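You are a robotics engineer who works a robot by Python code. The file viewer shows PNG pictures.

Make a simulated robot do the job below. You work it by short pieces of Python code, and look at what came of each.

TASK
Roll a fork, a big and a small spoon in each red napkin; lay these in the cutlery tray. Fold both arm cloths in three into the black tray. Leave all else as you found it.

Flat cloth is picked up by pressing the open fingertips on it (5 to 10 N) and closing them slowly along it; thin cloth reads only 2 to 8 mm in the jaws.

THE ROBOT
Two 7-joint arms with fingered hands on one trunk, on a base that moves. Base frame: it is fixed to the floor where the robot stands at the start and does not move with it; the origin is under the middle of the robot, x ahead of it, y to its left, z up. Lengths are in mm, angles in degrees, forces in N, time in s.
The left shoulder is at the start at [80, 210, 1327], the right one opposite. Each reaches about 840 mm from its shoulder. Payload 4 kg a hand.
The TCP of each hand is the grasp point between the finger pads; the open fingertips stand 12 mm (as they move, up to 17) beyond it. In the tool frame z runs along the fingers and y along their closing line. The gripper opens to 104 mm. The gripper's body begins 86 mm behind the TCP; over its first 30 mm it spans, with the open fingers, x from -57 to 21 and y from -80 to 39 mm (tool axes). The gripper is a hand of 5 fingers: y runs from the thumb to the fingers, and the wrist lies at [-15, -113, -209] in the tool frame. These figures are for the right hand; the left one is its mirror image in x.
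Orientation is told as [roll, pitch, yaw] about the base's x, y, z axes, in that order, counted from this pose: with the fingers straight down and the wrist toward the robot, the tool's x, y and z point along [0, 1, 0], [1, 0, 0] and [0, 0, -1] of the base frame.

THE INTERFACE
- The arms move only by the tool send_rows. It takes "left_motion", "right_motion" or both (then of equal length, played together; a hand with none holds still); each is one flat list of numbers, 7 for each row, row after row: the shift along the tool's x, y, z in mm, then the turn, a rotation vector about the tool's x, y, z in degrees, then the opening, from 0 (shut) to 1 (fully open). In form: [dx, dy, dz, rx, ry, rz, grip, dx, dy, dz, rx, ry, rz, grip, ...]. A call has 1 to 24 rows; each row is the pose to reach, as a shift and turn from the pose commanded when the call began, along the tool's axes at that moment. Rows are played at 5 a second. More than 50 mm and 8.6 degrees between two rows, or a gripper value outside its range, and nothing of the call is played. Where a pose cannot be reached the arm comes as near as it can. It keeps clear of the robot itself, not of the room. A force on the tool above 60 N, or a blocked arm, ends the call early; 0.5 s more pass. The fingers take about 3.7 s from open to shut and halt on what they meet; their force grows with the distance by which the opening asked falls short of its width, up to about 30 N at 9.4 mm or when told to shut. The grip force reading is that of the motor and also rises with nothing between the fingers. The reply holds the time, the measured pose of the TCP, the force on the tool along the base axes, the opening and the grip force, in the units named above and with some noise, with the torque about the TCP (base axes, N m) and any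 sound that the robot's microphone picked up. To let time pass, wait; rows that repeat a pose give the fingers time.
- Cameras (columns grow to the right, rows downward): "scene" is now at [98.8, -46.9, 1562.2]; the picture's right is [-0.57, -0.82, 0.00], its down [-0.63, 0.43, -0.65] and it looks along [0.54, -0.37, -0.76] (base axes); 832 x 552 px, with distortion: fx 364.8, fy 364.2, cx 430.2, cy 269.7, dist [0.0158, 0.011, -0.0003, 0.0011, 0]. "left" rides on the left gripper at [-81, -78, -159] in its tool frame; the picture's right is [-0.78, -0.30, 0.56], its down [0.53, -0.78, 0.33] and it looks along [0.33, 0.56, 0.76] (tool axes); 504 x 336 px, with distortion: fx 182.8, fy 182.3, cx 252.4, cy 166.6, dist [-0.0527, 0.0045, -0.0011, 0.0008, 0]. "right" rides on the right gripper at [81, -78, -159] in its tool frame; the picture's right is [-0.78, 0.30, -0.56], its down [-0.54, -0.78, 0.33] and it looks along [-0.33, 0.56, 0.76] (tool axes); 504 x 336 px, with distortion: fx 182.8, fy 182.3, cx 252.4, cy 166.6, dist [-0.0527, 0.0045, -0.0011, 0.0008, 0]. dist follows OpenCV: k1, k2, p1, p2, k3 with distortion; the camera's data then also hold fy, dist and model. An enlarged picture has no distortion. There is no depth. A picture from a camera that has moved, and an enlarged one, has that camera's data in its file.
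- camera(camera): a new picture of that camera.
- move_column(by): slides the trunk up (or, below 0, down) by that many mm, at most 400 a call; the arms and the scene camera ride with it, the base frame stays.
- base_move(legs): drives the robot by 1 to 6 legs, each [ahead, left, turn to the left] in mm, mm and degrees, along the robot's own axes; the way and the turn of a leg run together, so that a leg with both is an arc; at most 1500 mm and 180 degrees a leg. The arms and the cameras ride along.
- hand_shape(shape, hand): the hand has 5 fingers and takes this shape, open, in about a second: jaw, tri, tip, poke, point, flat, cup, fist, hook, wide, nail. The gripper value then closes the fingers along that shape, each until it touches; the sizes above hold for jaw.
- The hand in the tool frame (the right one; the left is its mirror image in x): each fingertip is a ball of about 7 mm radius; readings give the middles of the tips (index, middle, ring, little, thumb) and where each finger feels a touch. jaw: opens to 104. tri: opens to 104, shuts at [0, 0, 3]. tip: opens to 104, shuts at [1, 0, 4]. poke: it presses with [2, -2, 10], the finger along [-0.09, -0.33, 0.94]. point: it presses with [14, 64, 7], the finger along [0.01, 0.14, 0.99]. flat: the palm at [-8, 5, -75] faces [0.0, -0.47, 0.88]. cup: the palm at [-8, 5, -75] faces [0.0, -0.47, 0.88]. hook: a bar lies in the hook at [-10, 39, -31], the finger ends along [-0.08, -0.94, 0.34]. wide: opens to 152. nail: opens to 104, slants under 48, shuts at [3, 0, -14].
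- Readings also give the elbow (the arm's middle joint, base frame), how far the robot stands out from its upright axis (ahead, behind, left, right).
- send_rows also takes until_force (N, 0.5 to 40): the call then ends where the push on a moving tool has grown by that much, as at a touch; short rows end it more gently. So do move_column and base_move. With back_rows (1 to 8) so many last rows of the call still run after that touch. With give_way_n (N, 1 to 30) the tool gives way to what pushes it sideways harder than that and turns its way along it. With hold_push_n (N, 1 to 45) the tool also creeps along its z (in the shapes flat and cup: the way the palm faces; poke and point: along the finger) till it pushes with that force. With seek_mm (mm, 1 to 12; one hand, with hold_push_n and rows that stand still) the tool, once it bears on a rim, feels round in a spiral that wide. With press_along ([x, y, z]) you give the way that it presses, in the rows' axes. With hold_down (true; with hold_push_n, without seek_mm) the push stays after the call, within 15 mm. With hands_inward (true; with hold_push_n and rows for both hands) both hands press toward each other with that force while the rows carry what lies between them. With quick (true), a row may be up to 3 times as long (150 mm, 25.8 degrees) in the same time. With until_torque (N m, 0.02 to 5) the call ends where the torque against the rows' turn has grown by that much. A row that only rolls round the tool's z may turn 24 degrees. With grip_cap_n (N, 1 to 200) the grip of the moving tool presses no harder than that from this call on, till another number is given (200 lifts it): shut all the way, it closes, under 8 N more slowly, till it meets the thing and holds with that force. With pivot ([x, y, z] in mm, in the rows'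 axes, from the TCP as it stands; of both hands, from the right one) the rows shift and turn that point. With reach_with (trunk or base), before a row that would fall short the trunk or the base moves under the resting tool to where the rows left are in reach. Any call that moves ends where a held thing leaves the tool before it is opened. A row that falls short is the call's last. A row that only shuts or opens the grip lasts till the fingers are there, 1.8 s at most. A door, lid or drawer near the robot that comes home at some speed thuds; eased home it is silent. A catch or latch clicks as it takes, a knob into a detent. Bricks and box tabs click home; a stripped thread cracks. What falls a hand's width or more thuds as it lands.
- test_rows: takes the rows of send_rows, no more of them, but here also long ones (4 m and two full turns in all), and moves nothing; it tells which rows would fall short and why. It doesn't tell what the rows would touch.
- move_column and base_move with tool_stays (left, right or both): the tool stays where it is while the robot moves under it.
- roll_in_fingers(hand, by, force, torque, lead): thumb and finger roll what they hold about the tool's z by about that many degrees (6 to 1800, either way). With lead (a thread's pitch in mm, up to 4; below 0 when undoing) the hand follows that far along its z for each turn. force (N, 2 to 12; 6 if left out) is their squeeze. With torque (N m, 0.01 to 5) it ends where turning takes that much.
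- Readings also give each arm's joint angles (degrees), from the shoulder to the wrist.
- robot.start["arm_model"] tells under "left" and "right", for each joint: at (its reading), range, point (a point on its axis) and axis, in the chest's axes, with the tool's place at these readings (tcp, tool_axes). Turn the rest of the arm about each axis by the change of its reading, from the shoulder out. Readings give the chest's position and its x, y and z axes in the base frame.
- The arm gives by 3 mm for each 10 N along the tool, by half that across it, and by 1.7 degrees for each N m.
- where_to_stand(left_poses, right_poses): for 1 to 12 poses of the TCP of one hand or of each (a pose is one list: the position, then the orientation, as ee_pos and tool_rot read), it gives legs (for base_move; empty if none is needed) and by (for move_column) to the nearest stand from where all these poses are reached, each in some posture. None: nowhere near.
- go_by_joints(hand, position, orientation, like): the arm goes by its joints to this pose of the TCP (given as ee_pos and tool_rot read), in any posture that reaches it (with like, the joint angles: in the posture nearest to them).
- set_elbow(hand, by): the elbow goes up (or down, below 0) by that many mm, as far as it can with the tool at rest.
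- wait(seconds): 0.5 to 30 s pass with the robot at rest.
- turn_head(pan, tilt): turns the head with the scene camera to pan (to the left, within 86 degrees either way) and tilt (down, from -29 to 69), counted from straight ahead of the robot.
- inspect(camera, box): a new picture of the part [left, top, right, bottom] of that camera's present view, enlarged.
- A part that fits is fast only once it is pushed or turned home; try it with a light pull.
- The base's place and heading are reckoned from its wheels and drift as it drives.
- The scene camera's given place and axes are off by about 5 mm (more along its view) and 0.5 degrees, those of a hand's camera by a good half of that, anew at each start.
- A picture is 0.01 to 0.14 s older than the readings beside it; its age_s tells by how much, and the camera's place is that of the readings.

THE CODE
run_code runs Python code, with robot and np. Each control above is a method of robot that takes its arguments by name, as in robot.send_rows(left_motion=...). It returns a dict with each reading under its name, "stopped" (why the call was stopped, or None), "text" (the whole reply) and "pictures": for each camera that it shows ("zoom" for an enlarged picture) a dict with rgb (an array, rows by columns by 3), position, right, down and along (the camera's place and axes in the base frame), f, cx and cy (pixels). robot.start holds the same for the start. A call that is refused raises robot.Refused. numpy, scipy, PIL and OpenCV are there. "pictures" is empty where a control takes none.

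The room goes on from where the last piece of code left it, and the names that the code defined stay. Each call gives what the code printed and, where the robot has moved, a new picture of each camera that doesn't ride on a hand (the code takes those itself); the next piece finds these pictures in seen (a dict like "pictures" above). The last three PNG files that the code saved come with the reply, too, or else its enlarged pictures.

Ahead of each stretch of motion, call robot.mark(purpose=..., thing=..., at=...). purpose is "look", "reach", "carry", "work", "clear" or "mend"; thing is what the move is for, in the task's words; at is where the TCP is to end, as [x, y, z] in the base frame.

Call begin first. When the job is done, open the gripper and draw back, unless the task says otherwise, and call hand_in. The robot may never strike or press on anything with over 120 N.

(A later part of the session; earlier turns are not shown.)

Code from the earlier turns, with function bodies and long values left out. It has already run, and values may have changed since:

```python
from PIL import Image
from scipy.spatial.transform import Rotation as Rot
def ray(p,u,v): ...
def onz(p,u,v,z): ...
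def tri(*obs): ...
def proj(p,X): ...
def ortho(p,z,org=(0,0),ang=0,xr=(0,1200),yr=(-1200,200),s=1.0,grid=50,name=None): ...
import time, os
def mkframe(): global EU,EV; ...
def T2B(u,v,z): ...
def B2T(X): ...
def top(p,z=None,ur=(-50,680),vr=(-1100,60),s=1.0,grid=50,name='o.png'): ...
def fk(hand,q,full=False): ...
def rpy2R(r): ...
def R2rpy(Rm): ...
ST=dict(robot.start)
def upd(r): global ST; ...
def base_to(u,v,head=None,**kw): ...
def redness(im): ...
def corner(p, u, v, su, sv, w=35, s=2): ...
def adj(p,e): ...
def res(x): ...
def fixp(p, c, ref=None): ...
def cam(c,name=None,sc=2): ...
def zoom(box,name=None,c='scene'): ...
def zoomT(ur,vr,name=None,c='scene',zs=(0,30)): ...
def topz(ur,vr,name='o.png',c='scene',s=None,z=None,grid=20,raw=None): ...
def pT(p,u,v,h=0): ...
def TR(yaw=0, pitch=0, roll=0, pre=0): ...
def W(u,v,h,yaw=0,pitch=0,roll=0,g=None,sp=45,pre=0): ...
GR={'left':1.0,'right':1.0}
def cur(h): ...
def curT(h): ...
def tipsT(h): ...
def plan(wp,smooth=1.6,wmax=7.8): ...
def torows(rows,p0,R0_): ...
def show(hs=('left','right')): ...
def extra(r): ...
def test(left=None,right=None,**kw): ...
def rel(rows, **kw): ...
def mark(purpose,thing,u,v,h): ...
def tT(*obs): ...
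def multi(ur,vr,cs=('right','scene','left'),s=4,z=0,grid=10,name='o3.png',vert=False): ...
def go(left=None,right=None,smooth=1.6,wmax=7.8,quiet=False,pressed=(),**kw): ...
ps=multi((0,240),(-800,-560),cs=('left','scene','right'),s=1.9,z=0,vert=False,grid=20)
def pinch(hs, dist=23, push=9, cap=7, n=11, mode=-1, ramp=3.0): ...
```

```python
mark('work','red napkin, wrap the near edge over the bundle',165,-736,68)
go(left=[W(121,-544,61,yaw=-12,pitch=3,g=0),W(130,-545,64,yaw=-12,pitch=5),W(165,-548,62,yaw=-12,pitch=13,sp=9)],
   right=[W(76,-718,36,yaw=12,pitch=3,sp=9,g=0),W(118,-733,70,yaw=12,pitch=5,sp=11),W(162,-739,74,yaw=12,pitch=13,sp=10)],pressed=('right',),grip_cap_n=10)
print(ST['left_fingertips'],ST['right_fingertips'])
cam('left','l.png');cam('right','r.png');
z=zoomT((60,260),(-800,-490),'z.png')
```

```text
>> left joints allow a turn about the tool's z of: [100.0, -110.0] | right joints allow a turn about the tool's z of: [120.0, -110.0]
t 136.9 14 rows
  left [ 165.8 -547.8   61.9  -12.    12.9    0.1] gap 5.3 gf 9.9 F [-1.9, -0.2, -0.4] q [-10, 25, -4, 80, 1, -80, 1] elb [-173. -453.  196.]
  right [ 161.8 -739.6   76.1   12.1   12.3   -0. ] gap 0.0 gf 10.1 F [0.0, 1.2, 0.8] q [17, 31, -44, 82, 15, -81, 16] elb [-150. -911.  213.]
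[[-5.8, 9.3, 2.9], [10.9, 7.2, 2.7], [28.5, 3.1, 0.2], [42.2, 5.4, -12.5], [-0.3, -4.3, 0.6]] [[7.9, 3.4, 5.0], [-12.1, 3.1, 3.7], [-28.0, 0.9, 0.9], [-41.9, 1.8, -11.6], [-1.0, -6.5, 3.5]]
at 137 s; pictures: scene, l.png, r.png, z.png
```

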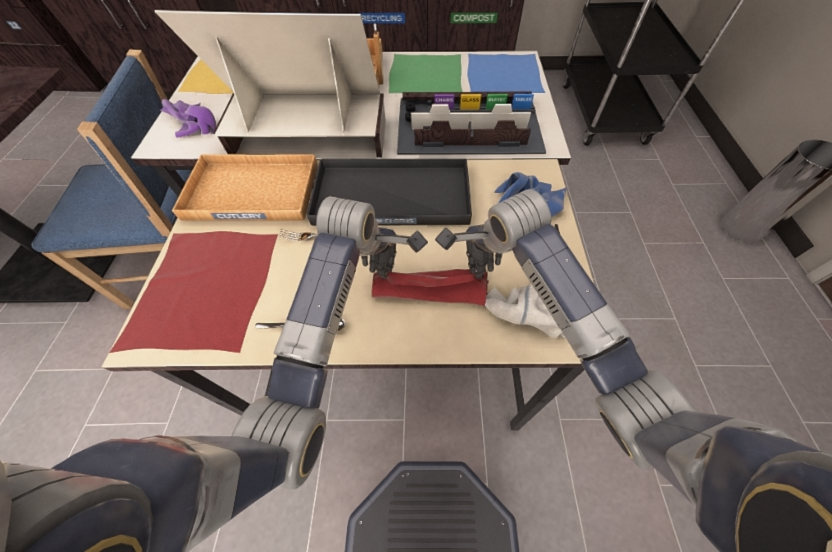

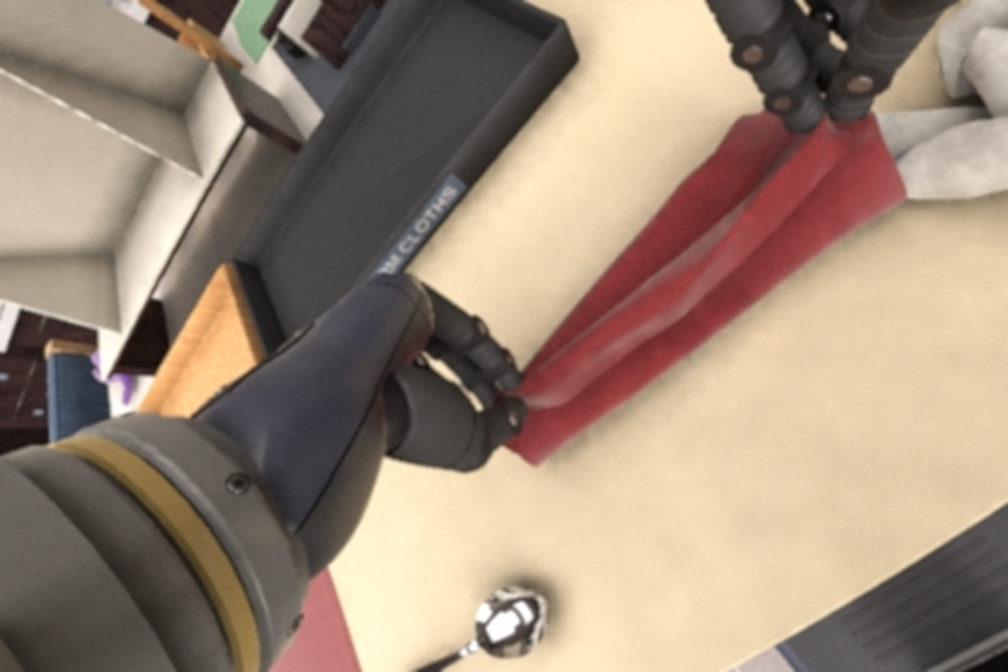

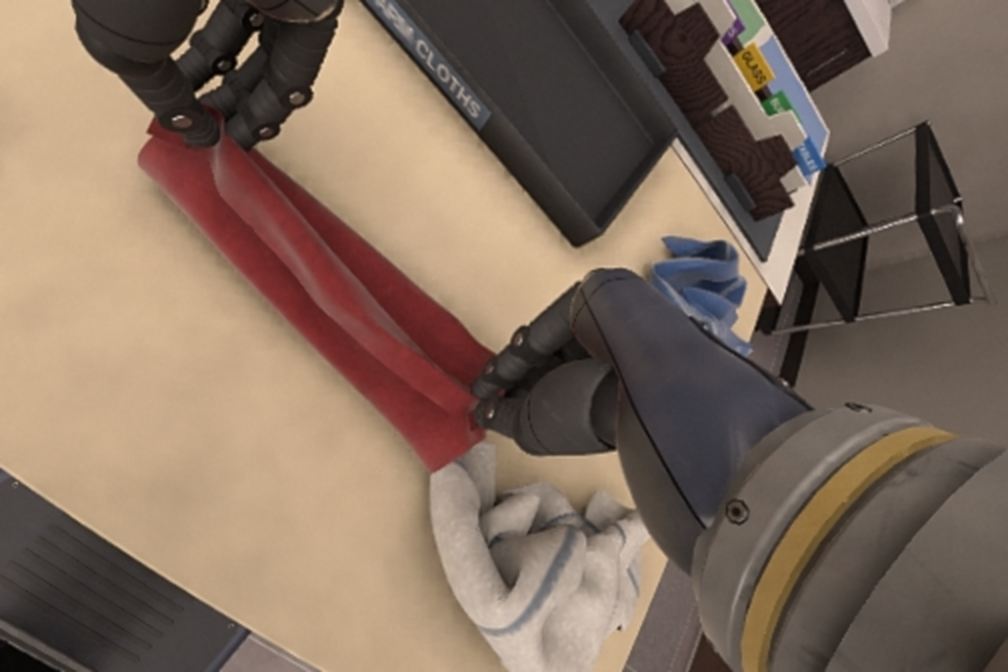

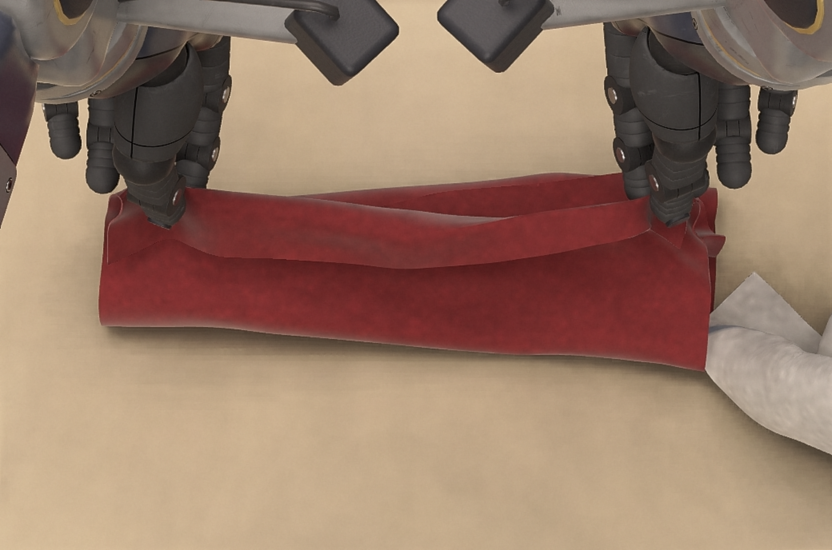

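```python
ps=multi((80,250),(-790,-500),cs=('left','scene','right'),s=2.0,z=10,vert=True,grid=20)
```

```text
cams [array([ 106.3, -621.2,  238.4]), array([-247.3, -641.2,  696.1]), array([ 102.1, -669.5,  253.3])]
at 137 s; pictures: o3.png
```

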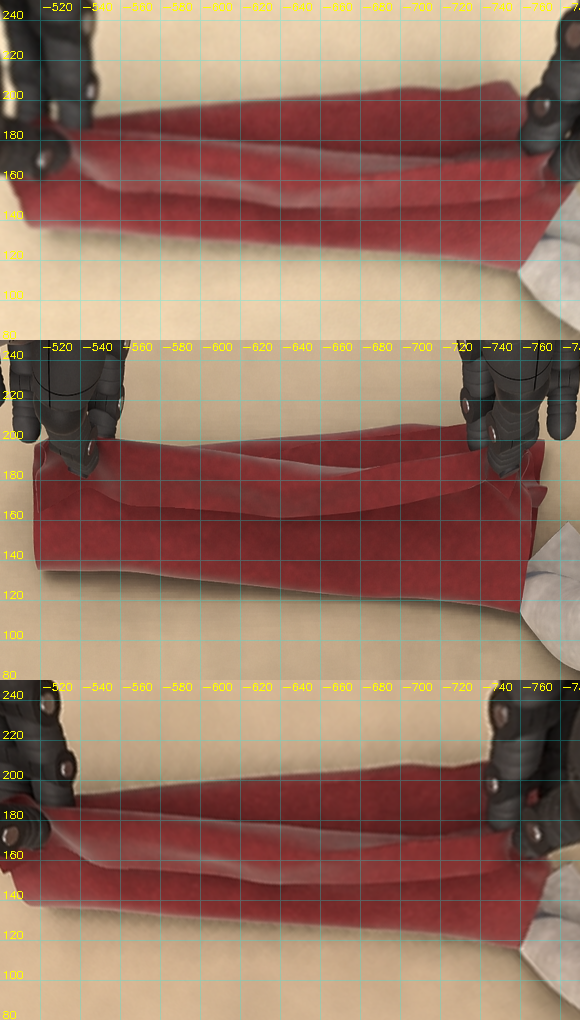

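```python
mark('work','red napkin, wrap the near edge over the bundle',228,-742,28)
go(left=[W(192,-549,46,yaw=-12,pitch=20,sp=8),W(212,-550,25,yaw=-12,pitch=26,sp=7)],
   right=[W(205,-741,60,yaw=12,pitch=20,sp=9),W(228,-743,30,yaw=12,pitch=26,sp=8)])
print(ST['left_fingertips'],ST['right_fingertips'])
cam('left','l.png');cam('right','r.png');
z=zoomT((80,280),(-800,-490),'z.png')
```

```text
>> left joints allow a turn about the tool's z of: [50.0, -60.0] | right joints allow a turn about the tool's z of: [50.0, -40.0]
t 139.8 12 rows
  left [ 212.3 -549.8   24.5  -11.6   25.9    0.3] gap 4.7 gf 10.0 F [-1.3, 0.2, 0.9] q [-10, 43, -3, 47, 2, -79, 1] elb [ -92. -468.  245.]
  right [ 227.3 -743.1   29.5   12.    26.1   -0.1] gap 0.0 gf 10.1 F [0.4, 0.9, 1.1] q [3, 51, -40, 40, 28, -74, 10] elb [ -58. -880.  279.]
[[-6.5, 8.1, 3.3], [10.9, 7.2, 2.7], [28.5, 3.1, 0.2], [42.2, 5.4, -12.5], [-0.6, -3.8, 0.9]] [[7.9, 3.4, 5.0], [-12.1, 3.1, 3.7], [-28.0, 0.9, 0.9], [-41.9, 1.8, -11.6], [-1.0, -6.5, 3.5]]
at 140 s; pictures: scene, l.png, r.png, z.png
```

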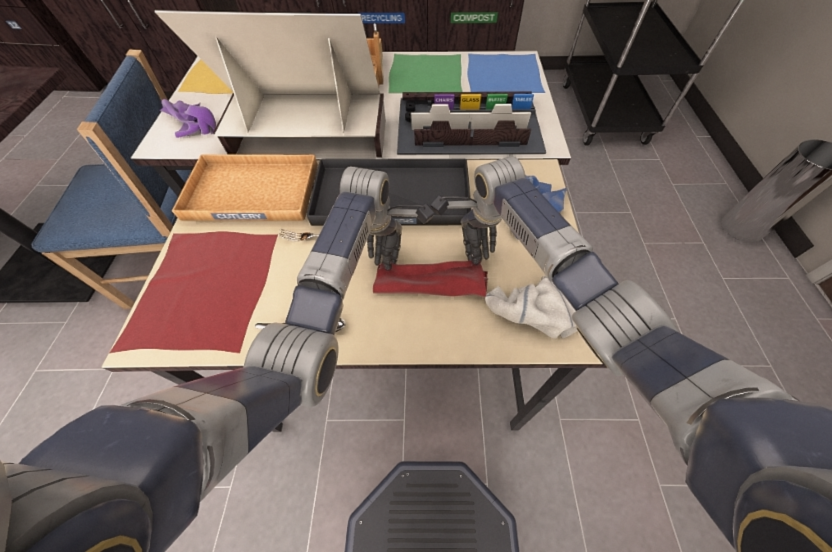

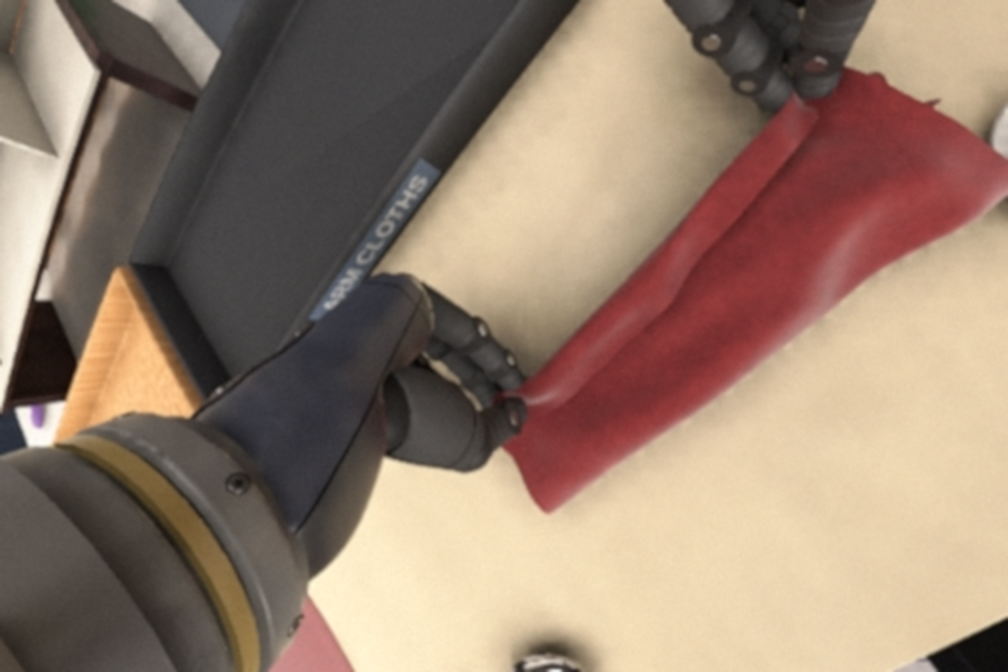

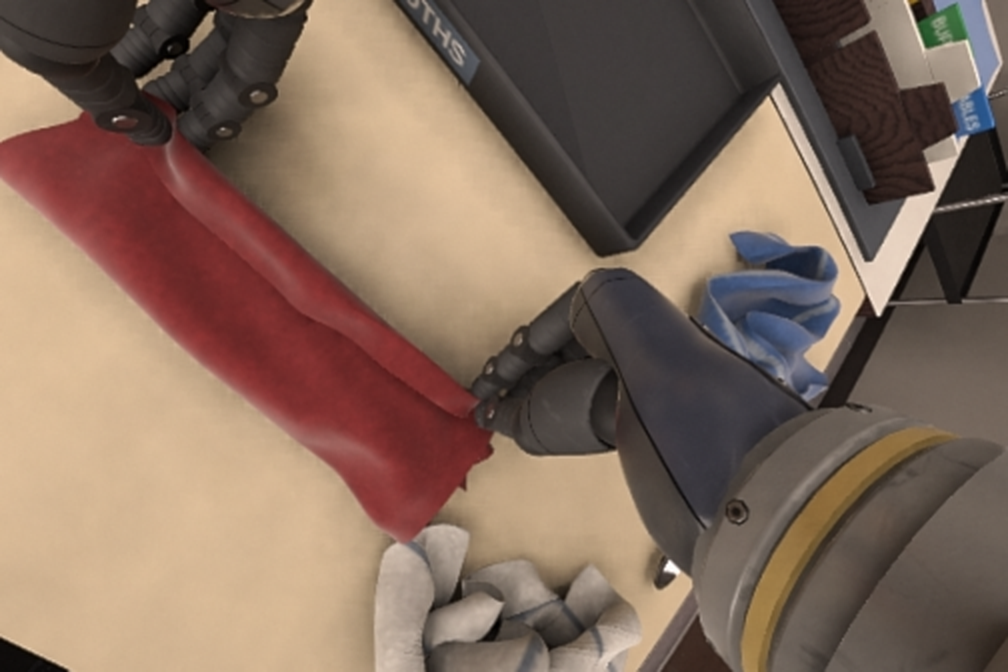

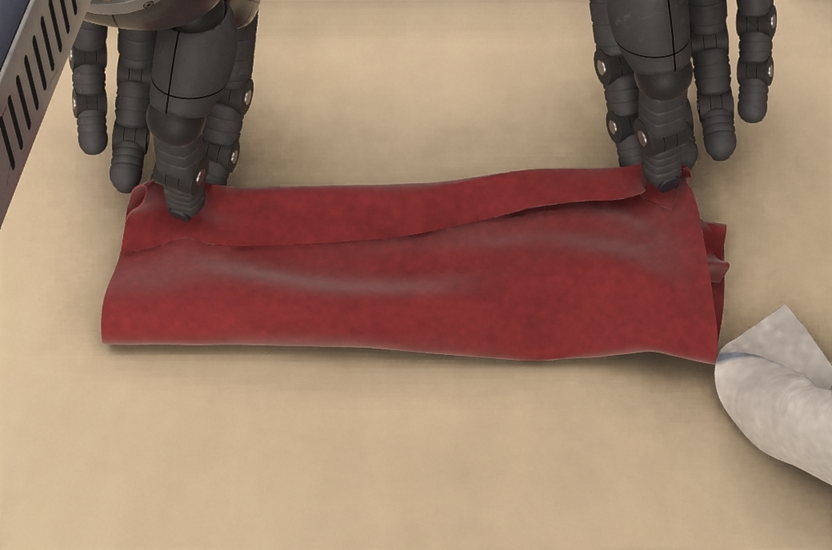

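```python
ps=multi((100,260),(-790,-500),cs=('left','scene','right'),s=2.2,z=10,vert=True,grid=20)
```

```text
cams [array([ 193.4, -632.3,  205.9]), array([-246.2, -641.2,  696.6]), array([ 210. , -663.7,  212. ])]
at 140 s; pictures: o3.png
```

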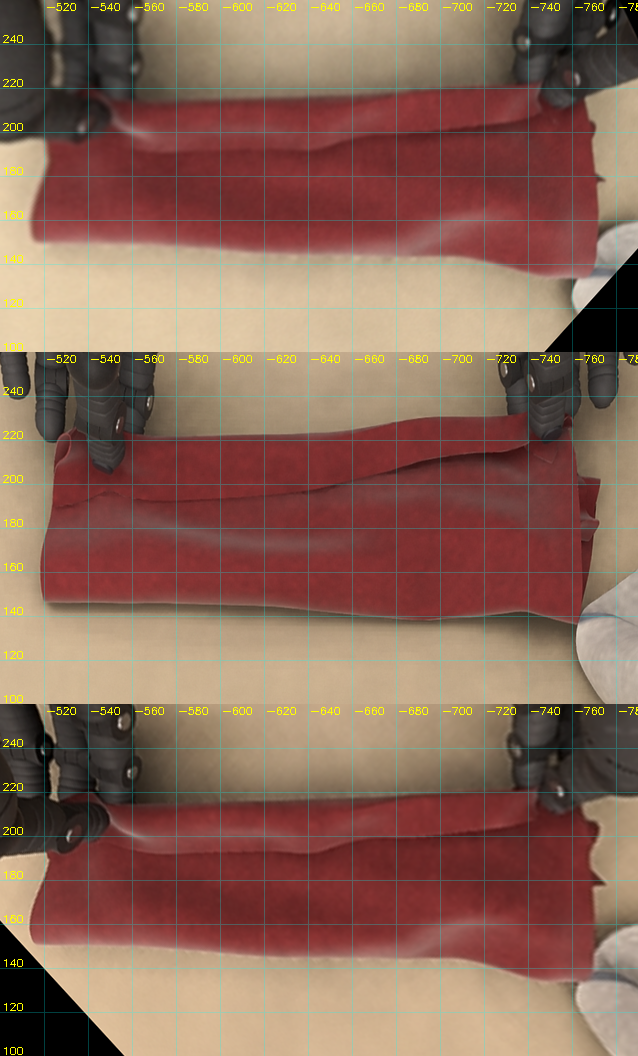

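```python
go(left=[W(224,-550,19,yaw=-12,pitch=24,sp=5)],right=[W(245,-744,19,yaw=12,pitch=24,sp=5)],smooth=1)
mark('clear','red napkin',260,-800,90)
r=rel({h:[(2,0,2,.12),(5,0,5,.22),(8,0,10,.25)] for h in('left','right')})
go(left=[W(236,-548,58,yaw=-12,pitch=16,sp=12,g=.35),W(200,-500,100,yaw=-8,pitch=0,sp=25,g=.7)],right=[W(255,-748,58,yaw=12,pitch=16,sp=12),W(250,-830,100,yaw=22,pitch=0,sp=25,g=.25)])
ps=multi((100,280),(-790,-500),cs=('left','scene','right'),s=2.2,z=10,vert=True,grid=20)
Image.fromarray(ps[0]['rgb']).save('l.png');Image.fromarray(ps[1]['rgb']).save('z.png')
```

```text
>> left joints allow a turn about the tool's z of: [40.0, -60.0] | right joints allow a turn about the tool's z of: [50.0, -30.0]
t 141.6 6 rows
  left [ 223.9 -549.6   19.   -12.3   24.6   -0.3] gap 4.7 gf 10.1 F [-2.5, 0.5, 0.7] q [-9, 44, -3, 44, 2, -75, 0] elb [ -86. -469.  249.]
  right [ 245.7 -744.1   18.5   12.1   24.1    0.2] gap 0.0 gf 9.9 F [-0.7, 1.0, 2.9] q [1, 53, -39, 34, 29, -68, 8] elb [ -50. -874.  286.]
  >> left joints allow a turn about the tool's z of: [40.0, -60.0] | right joints allow a turn about the tool's z of: [40.0, -30.0]
t 142.7
  left [ 232.2 -550.1   28.7  -12.3   24.6   -0.3] gap 23.9 gf 0.0 F [-2.0, 0.6, -0.2] q [-9, 46, -3, 42, 2, -76, 0] elb [ -78. -469.  257.]
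  right [ 253.6 -744.5   28.6   12.1   24.1    0.2] gap 24.5 gf 0.0 F [-0.5, 2.1, 1.2] q [0, 55, -39, 32, 30, -69, 7] elb [ -44. -871.  294.]
  >> left joints allow a turn about the tool's z of: [130.0, -150.0] | right joints allow a turn about the tool's z of: [130.0, -80.0]
t 144.8 8 rows
  left [ 199.2 -500.2   99.9   -8.2   -0.2   -0.2] gap 74.4 gf 0.0 F [-1.0, -0.8, -1.0] q [-4, 21, -1, 88, 2, -72, -3] elb [-189. -443.  190.]
  right [ 249.9 -829.7  100.4   21.9   -0.1    0.1] gap 27.0 gf 0.1 F [-0.1, 1.1, 0.1] q [28, 38, -41, 72, 31, -65, -12] elb [-137. -949.  231.]
cams [array([ 106.7, -570.6,  262.7]), array([-247.1, -641.4,  696. ]), array([ 144.9, -785. ,  263.9])]
at 145 s; pictures: scene, o3.png, l.png, z.png
```

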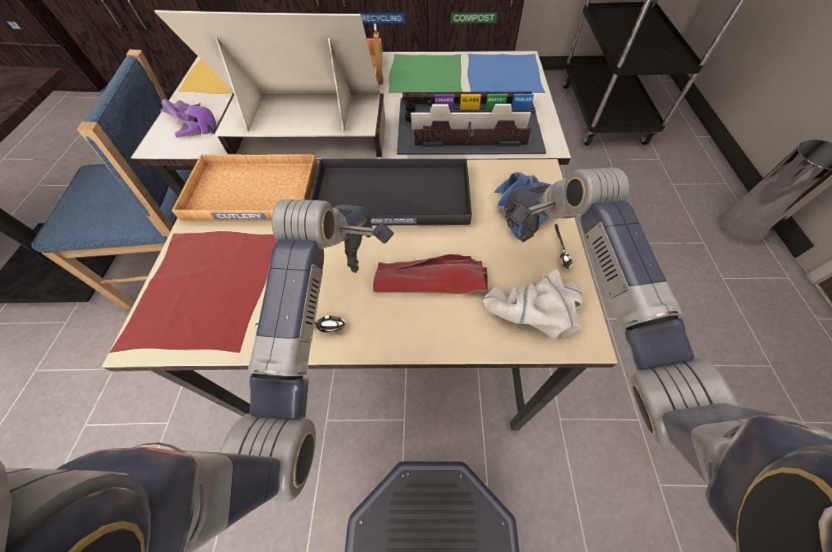

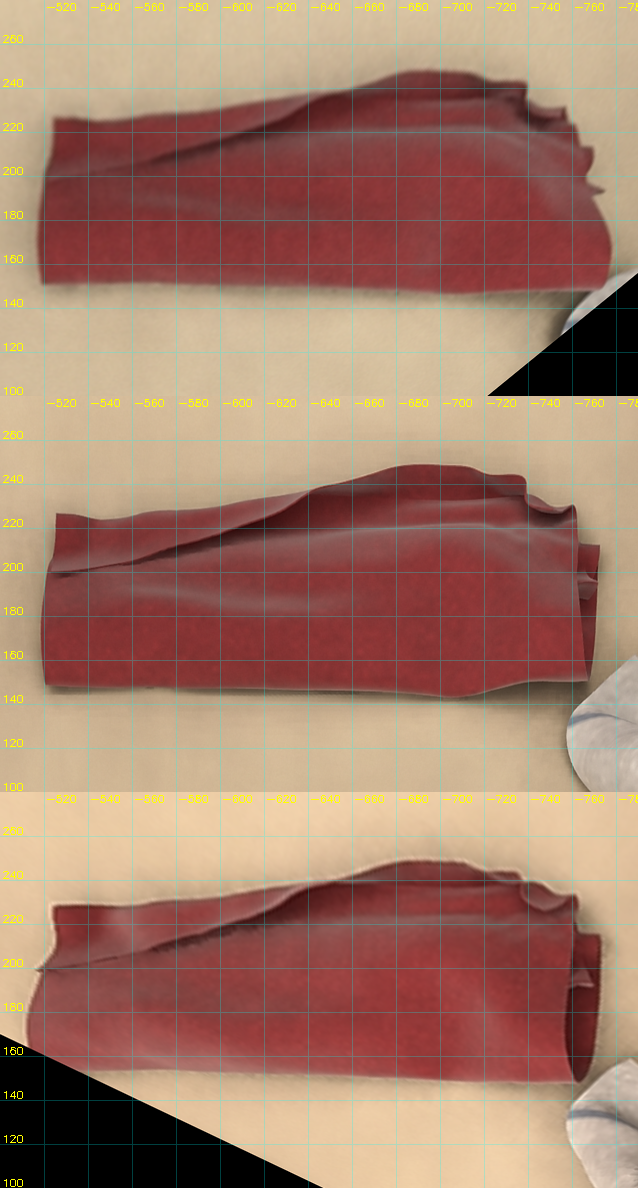

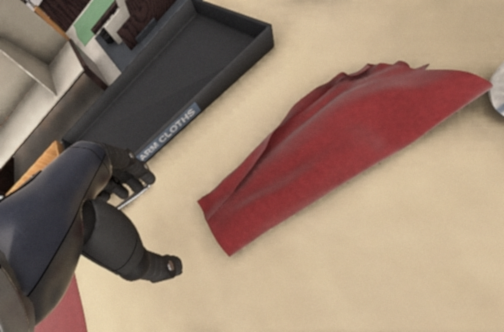

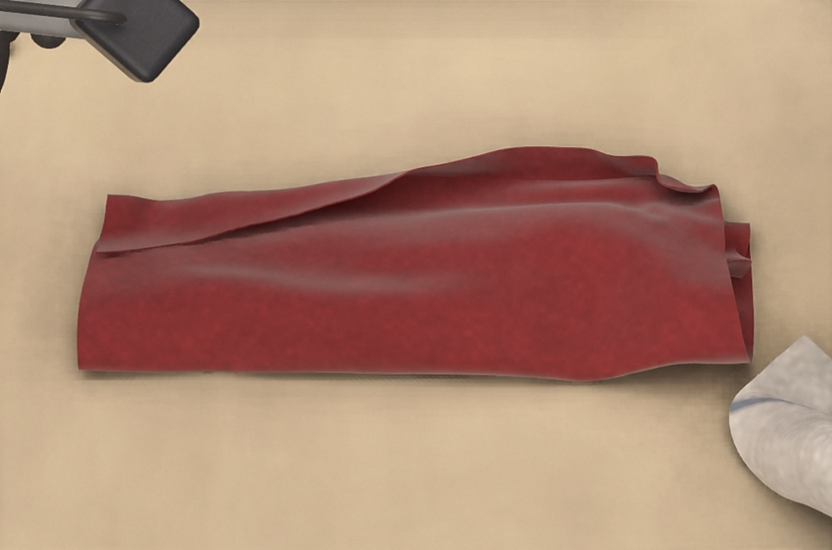

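```python
mark('reach','small spoon',265,-958,30)
r=upd(robot.hand_shape(shape='nail',hand='right'));GR['right']=1.0
rw=[W(262,-930,75,yaw=72,g=.4,sp=20),dict(W(266,-958,38,yaw=90,g=.19,sp=14),rows=6)]
test(right=rw)
go(right=rw)
ps=multi((190,370),(-1000,-910),cs=('right','scene'),s=4.5,z=0)
pt=topz((330,640),(-380,30),'o1.png')
```

```text
15 rows: right hand would fall short: row 10, 11, 12, 13, 14, 15 (row 10: joint 4 at its end (1 is at the shoulder); short by 6.0 mm and 2.0 degrees; no clear posture reaches the last pose from here; it does with the base 100.0 mm ahead and 0.0 to the left and the trunk moved by -150.0; it does with the tool turned by [-28.0, -10.0, 0.0] degrees about the base axes; with reach_with the robot looks for a place from which the rows are in reach)
right fingertips at the last pose, as now bent (base frame): [[538.0, -889.0, 886.0], [520.0, -948.0, 933.0], [532.0, -959.0, 939.0], [542.0, -964.0, 946.0], [488.0, -996.0, 886.0]]
  >> right hand out of reach, approached as far as the arm can: row 10 (row 10: joint 4 at its end (1 is at the shoulder); short by 6.0 mm and 2.0 degrees) | right joints allow a turn about the tool's z of: [180.0, 0.0]
t 148.5 15 rows
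  right [ 264.1 -937.1   66.1   76.4    0.    -0.1] gap 34.4 gf 0.1 F [-0.6, 0.7, -0.3] q [21, 69, -33, 4, 70, -79, -105] elb [ -30. -965.  354.]
cams [array([ 166.7, -996.9,  229.5]), array([-246.6, -641.9,  695.9])]
at 149 s; pictures: scene, o3.png, o1.png
```

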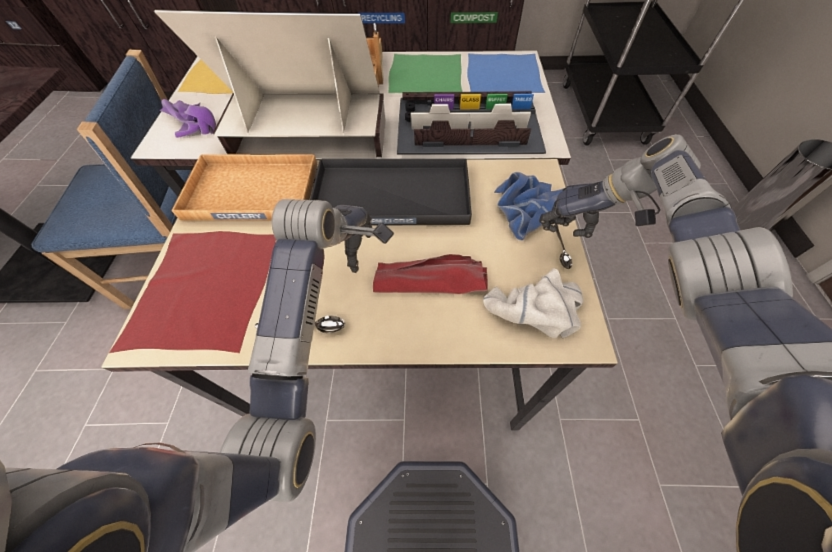

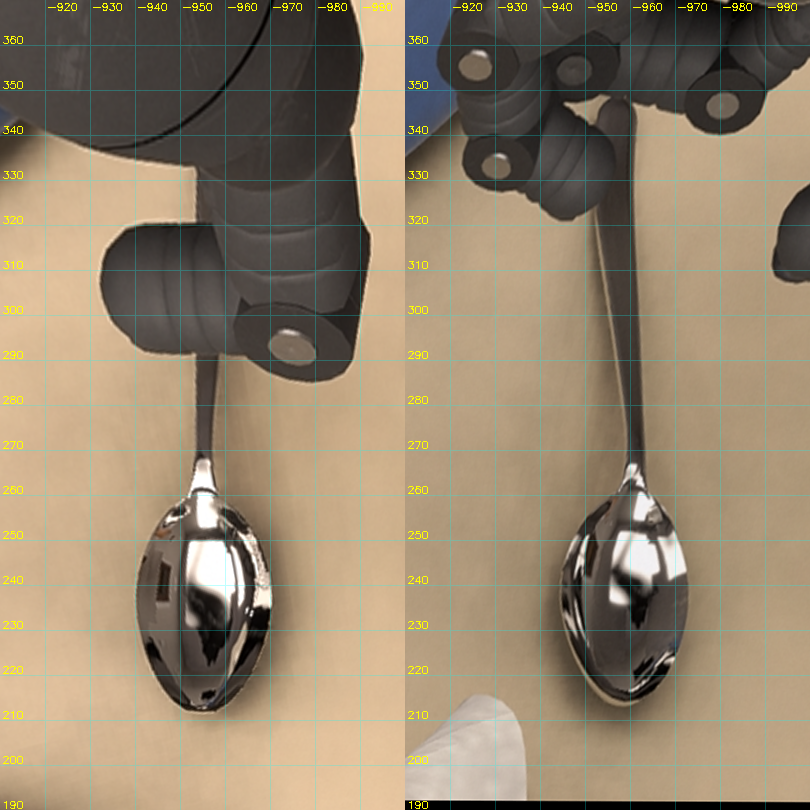

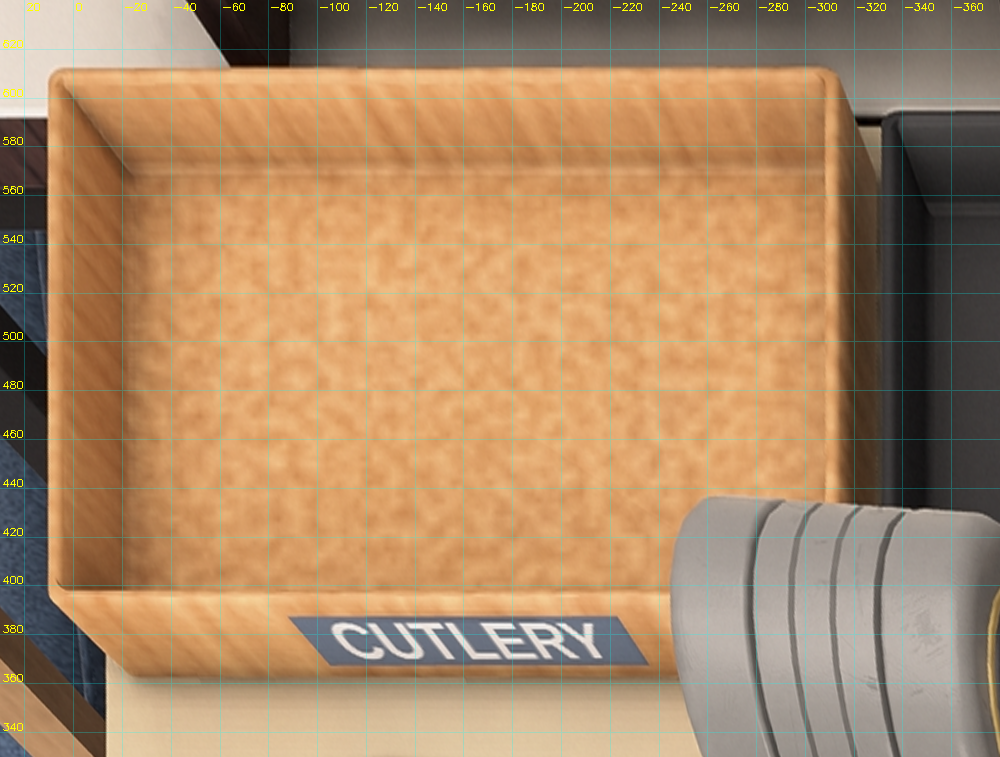

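```python
def guard(left=None,right=None,**kw):
    wp={h:w for h,w in(('left',left),('right',right)) if w}
    pl=plan(wp);N=len(next(iter(pl.values())));idx=np.unique(np.linspace(0,N-1,min(N,24)).round().astype(int))
    r=robot.test_rows(**{h+'_motion':torows([pl[h][i] for i in idx],*cur(h)) for h in pl})
    if not r['text'].startswith('every row is in reach'): raise RuntimeError(r['text'])
    return go(left=left,right=right,**kw)
r=base_to(-250,-648,head=ST['robot x, y, heading'][2],tool_stays='both')
show()
guard(right=[W(268,-957,40,yaw=89,g=.19,sp=12),W(268,-957,22,yaw=89,g=.17,sp=9)])
ps=multi((190,370),(-1000,-910),cs=('right','scene'),s=4.5,z=0)
print(tipsT('right'))
```

```text
base [-250.5 -643.6    0. ] -25.4 None
  left [ 198.1 -501.4  100.7   -8.3   -0.1   -0.2] gap 74.7 gf 0.1 F [0.3, -0.6, -0.9] q [-5, 1, -2, 111, 1, -75, -1] elb [-182. -435.  177.]
  right [ 260.6 -937.6   66.9   76.3    0.    -0.1] gap 33.8 gf 0.0 F [1.3, 1.1, 1.3] q [45, 42, -40, 59, 62, -91, -86] elb [  -49. -1000.   243.]
  >> right joints allow a turn about the tool's z of: [250.0, -30.0]
t 153.7 7 rows
  right [ 268.3 -956.8   22.1   88.9    0.     0.1] gap 18.3 gf 0.1 F [-0.9, 1.0, 1.2] q [38, 49, -41, 37, 66, -90, -107] elb [  -12. -1002.   268.]
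cams [array([  186.9, -1036.8,   185.9]), array([-137.9, -643.1,  696. ])]
[[ 265.3 -940.6   35.6]
 [ 277.7 -961.9   69. ]
 [ 292.3 -964.3   76.6]
 [ 304.6 -964.5   84.4]
 [ 265.7 -973.2   37.2]]
at 154 s; pictures: scene, o3.png
```

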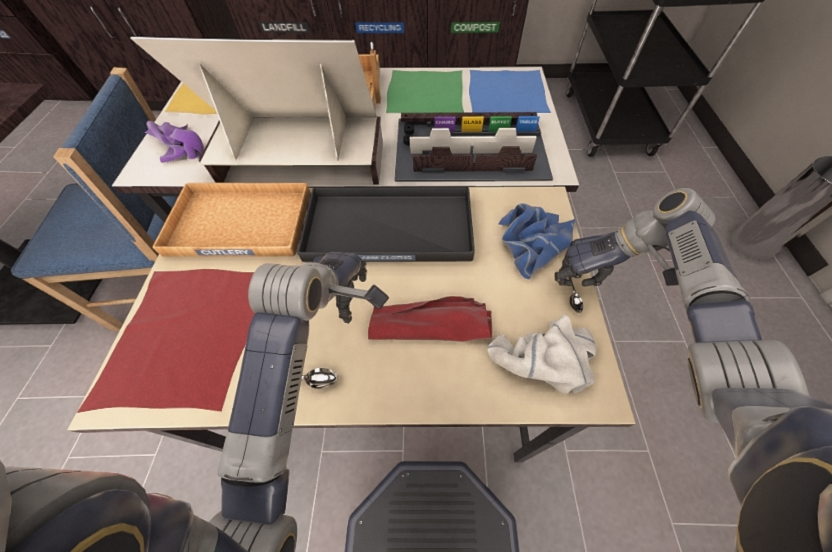

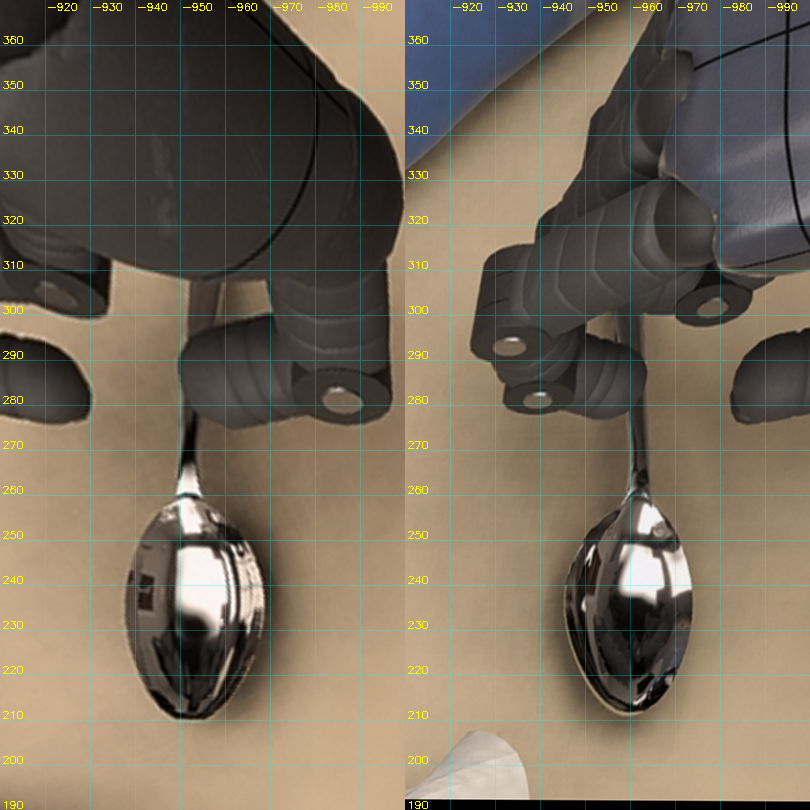

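```python
guard(right=[W(269.3,-956,-2.6,yaw=89,g=.16,sp=7)],left=[W(182,-630,75,yaw=-2,g=.72,sp=30)],smooth=1.2)
r=rel({'right':[(0,0,0,0)]},grip_cap_n=6)
print(ST['right_fingertips'])
ps=multi((190,370),(-1000,-910),cs=('right','scene'),s=3.5,z=0,name='o2.png')
ps=multi((100,280),(-790,-500),cs=('left','scene'),s=2.2,z=10,vert=True,grid=20)
```

```text
>> left joints allow a turn about the tool's z of: [230.0, -160.0] | right joints allow a turn about the tool's z of: [240.0, -20.0]
t 156.0 6 rows
  left [ 181.9 -629.3   75.6   -2.2   -0.1    0.1] gap 76.3 gf 0.1 F [-1.7, 0.1, -0.4] q [-21, 6, -16, 101, -20, -77, 35] elb [-154. -436.  177.]
  right [ 269.9 -955.4   -2.6   88.9    0.     0.1] gap 17.1 gf 0.1 F [0.1, 0.5, 0.5] q [36, 49, -40, 31, 66, -87, -111] elb [  -4. -996.  270.]
  >> left_mean force: [-1.62, 0.15, -0.45] | right_mean force: [0.05, 0.51, 0.52] | right joints allow a turn about the tool's z of: [240.0, -20.0]
t 157.5
  right [ 269.9 -955.4   -2.8   88.9    0.     0.1] gap 0.0 gf 5.6 F [0.0, 0.4, 0.5] q [36, 49, -40, 31, 66, -87, -111] elb [  -4. -996.  270.]
[[6.2, 2.8, -14.9], [-9.0, -4.2, -51.9], [-25.8, -7.9, -59.8], [-35.4, -6.7, -66.3], [2.7, -8.9, -17.1]]
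cams [array([  188.4, -1035.5,   161. ]), array([-137.8, -643.4,  696. ])]
cams [array([  97.5, -709.8,  238.3]), array([-137.8, -643.4,  696. ])]
at 158 s; pictures: scene, o2.png, o3.png
```

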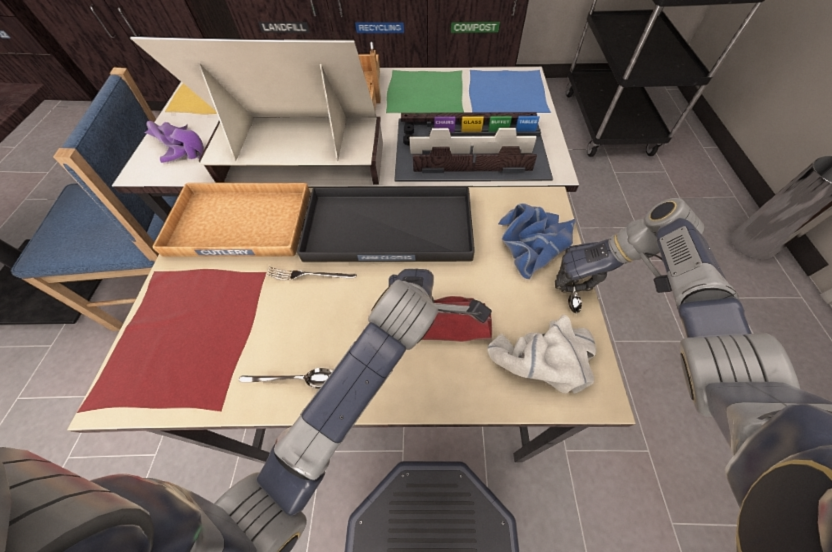

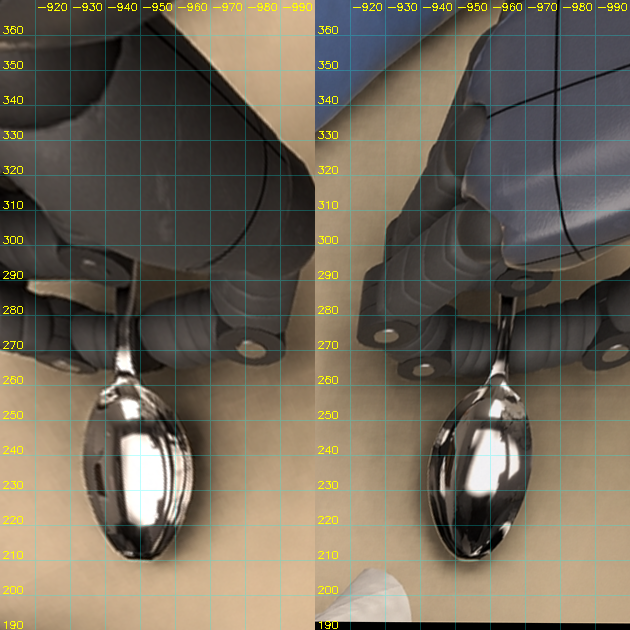

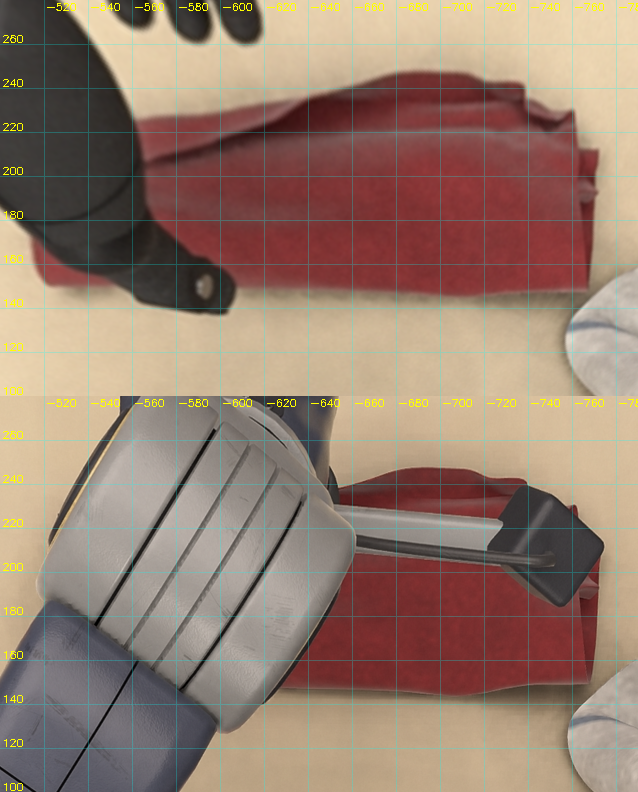

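```python
mark('mend','small spoon',269,-955,0)
r=rel({'right':[(0,0,0,.2)]})
time.sleep(1.5)
print(tipsT('right'))
ps=multi((190,370),(-1000,-910),cs=('right','scene'),s=4.5,z=0)
```

```text
>> left_mean force: [-1.62, 0.13, -0.45] | right_mean force: [0.05, 0.49, 0.35] | right joints allow a turn about the tool's z of: [240.0, -20.0]
t 158.6
  right [ 269.9 -955.4   -2.7   88.9    0.     0.1] gap 21.1 gf 0.1 F [0.1, 0.5, 0.6] q [36, 49, -40, 31, 66, -87, -111] elb [  -4. -996.  270.]
[[ 267.3 -937.3   10. ]
 [ 278.8 -959.    44.3]
 [ 295.  -964.1   53.3]
 [ 306.5 -963.7   59.5]
 [ 266.9 -973.1   12.7]]
cams [array([  188.4, -1035.5,   161.1]), array([-137.9, -643.5,  696. ])]
at 159 s; pictures: scene, o3.png
```

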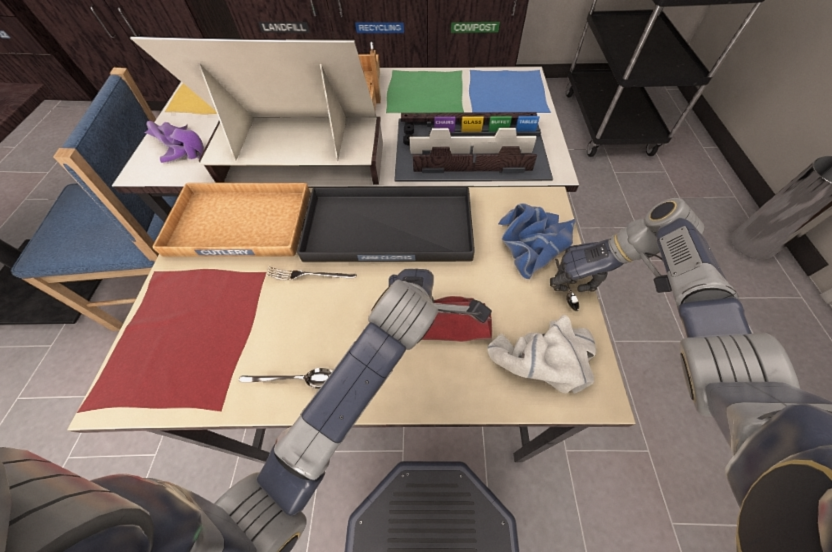

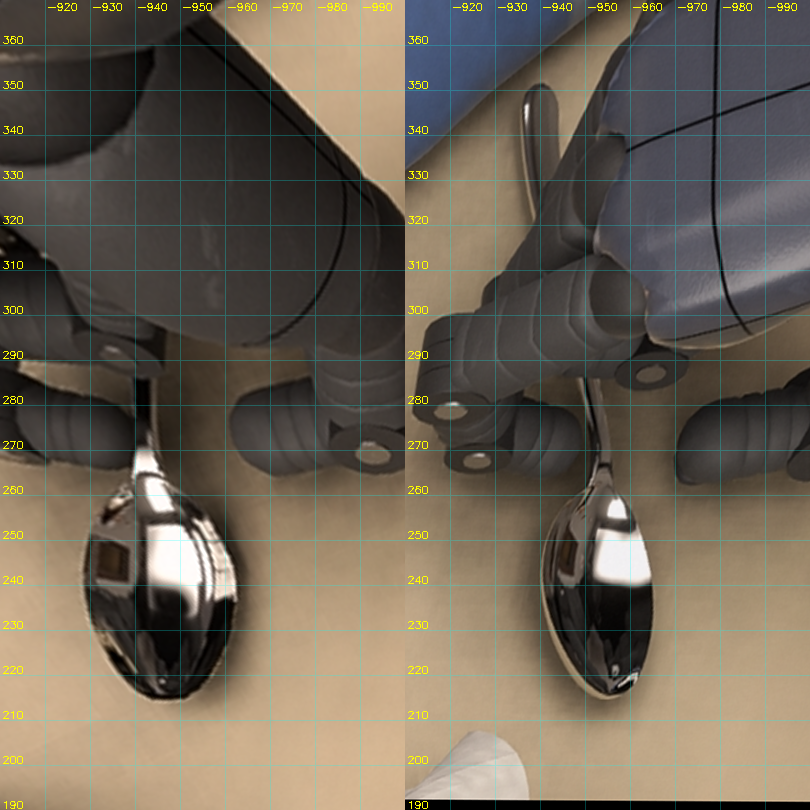

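```python
go(right=[W(271,-947,-0.2,yaw=94,g=.17,sp=5)],smooth=1)
r=rel({'right':[(0,0,0,.09),(0,0,0,0)]},grip_cap_n=5)
print(ST['right_fingertips'])
ps=multi((190,370),(-1000,-910),cs=('right','scene'),s=4.5,z=0)
```

```text
>> right joints allow a turn about the tool's z of: [240.0, -20.0]
t 159.7 3 rows
  right [ 271.3 -947.1   -0.1   94.4   -0.1   -0.2] gap 17.1 gf 0.1 F [-0.4, 0.1, -0.2] q [33, 51, -40, 28, 66, -88, -115] elb [   6. -992.  276.]
  >> left_mean force: [-1.63, 0.11, -0.46] | right_mean force: [-0.36, 0.18, 0.03] | right_touch: [[4.4, 0.9, -12.0], -, -, -, [3.1, -5.0, -12.2]] | right joints allow a turn about the tool's z of: [240.0, -20.0]
t 161.6
  right [ 271.3 -947.3    0.3   94.3   -0.2   -0.3] gap 0.6 gf 5.1 F [-0.4, 0.1, 0.7] q [34, 51, -40, 28, 66, -88, -115] elb [   6. -992.  276.]
[[4.4, 4.9, -14.2], [-9.0, -3.2, -52.4], [-24.7, -7.4, -59.9], [-35.5, -8.5, -65.3], [1.2, -10.6, -15.2]]
cams [array([  196.9, -1035.1,   163.2]), array([-138. , -643.3,  696. ])]
at 162 s; pictures: scene, o3.png
```

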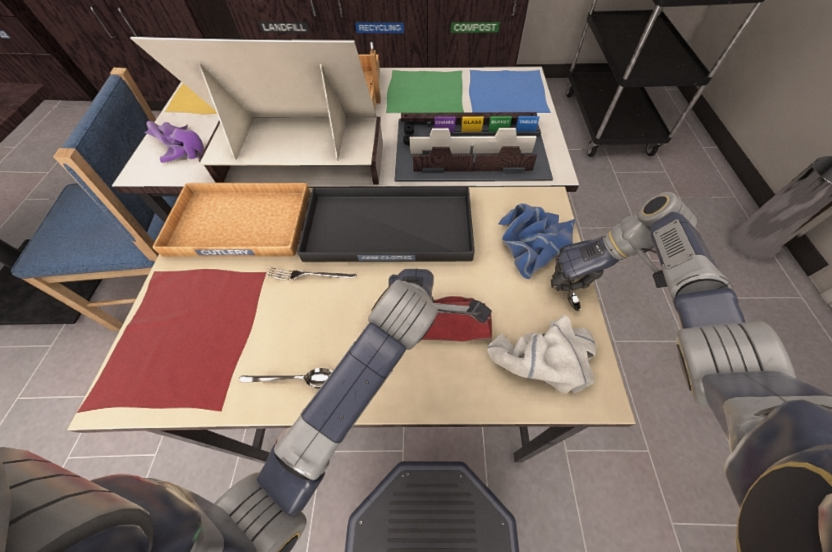

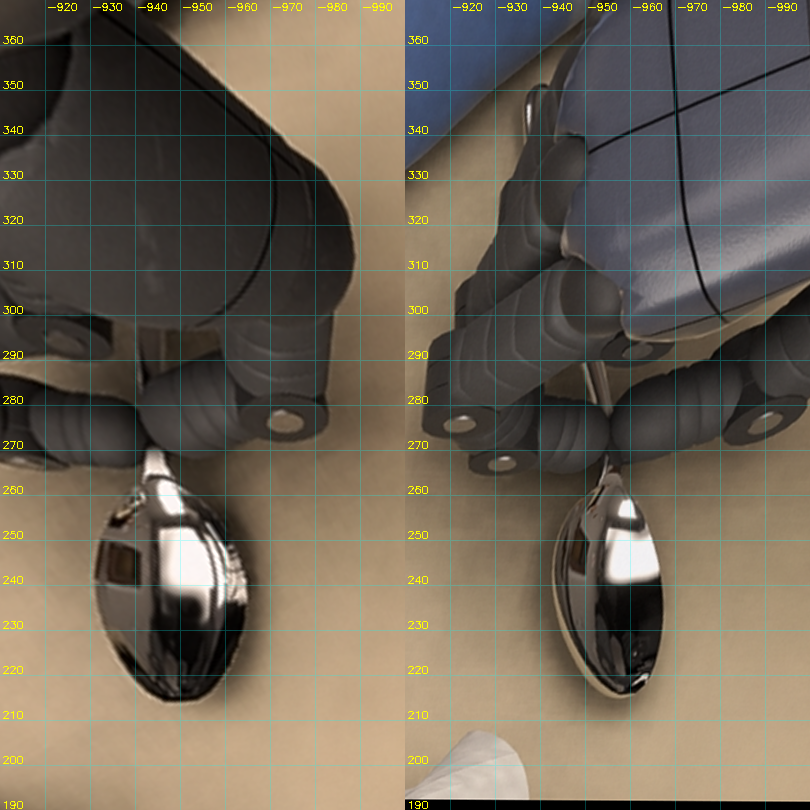

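```python
mark('reach','rolled napkin',180,-654,13)
guard(right=[W(271.3,-947.3,22,yaw=94,sp=8,g=0),W(255,-940,70,yaw=75,sp=20),W(190,-900,95,yaw=20,sp=25)],
      left=[W(181,-648,60,yaw=-1,sp=15),W(180,-654,35,yaw=0,sp=12),W(180,-654,13.5,yaw=0,sp=8)])
print(tipsT('left'))
cam('left','l.png');z=zoomT((100,280),(-800,-490),'z.png')
```

```text
>> right_touch: [[4.3, -1.1, -11.4], -, -, -, [2.7, -5.6, -8.9]] | left joints allow a turn about the tool's z of: [210.0, -140.0] | right joints allow a turn about the tool's z of: [100.0, -190.0]
t 164.9 14 rows
  left [ 179.6 -654.1   12.9    0.1    0.3   -0. ] gap 76.3 gf 0.0 F [-0.9, 0.3, 0.8] q [-24, 6, -18, 89, -24, -68, 47] elb [-153. -437.  177.]
  right [ 190.1 -898.7   95.1   19.9    0.2    0. ] gap 0.0 gf 5.0 F [-0.2, 0.9, 1.2] q [56, 6, -38, 107, 25, -81, -34] elb [-174. -876.  178.]
[[ 223.9 -659.6    8.7]
 [ 224.2 -642.5    9.2]
 [ 225.1 -625.7   13. ]
 [ 225.1 -611.1   25.6]
 [ 135.1 -654.6    9.9]]
at 165 s; pictures: scene, l.png, z.png
```

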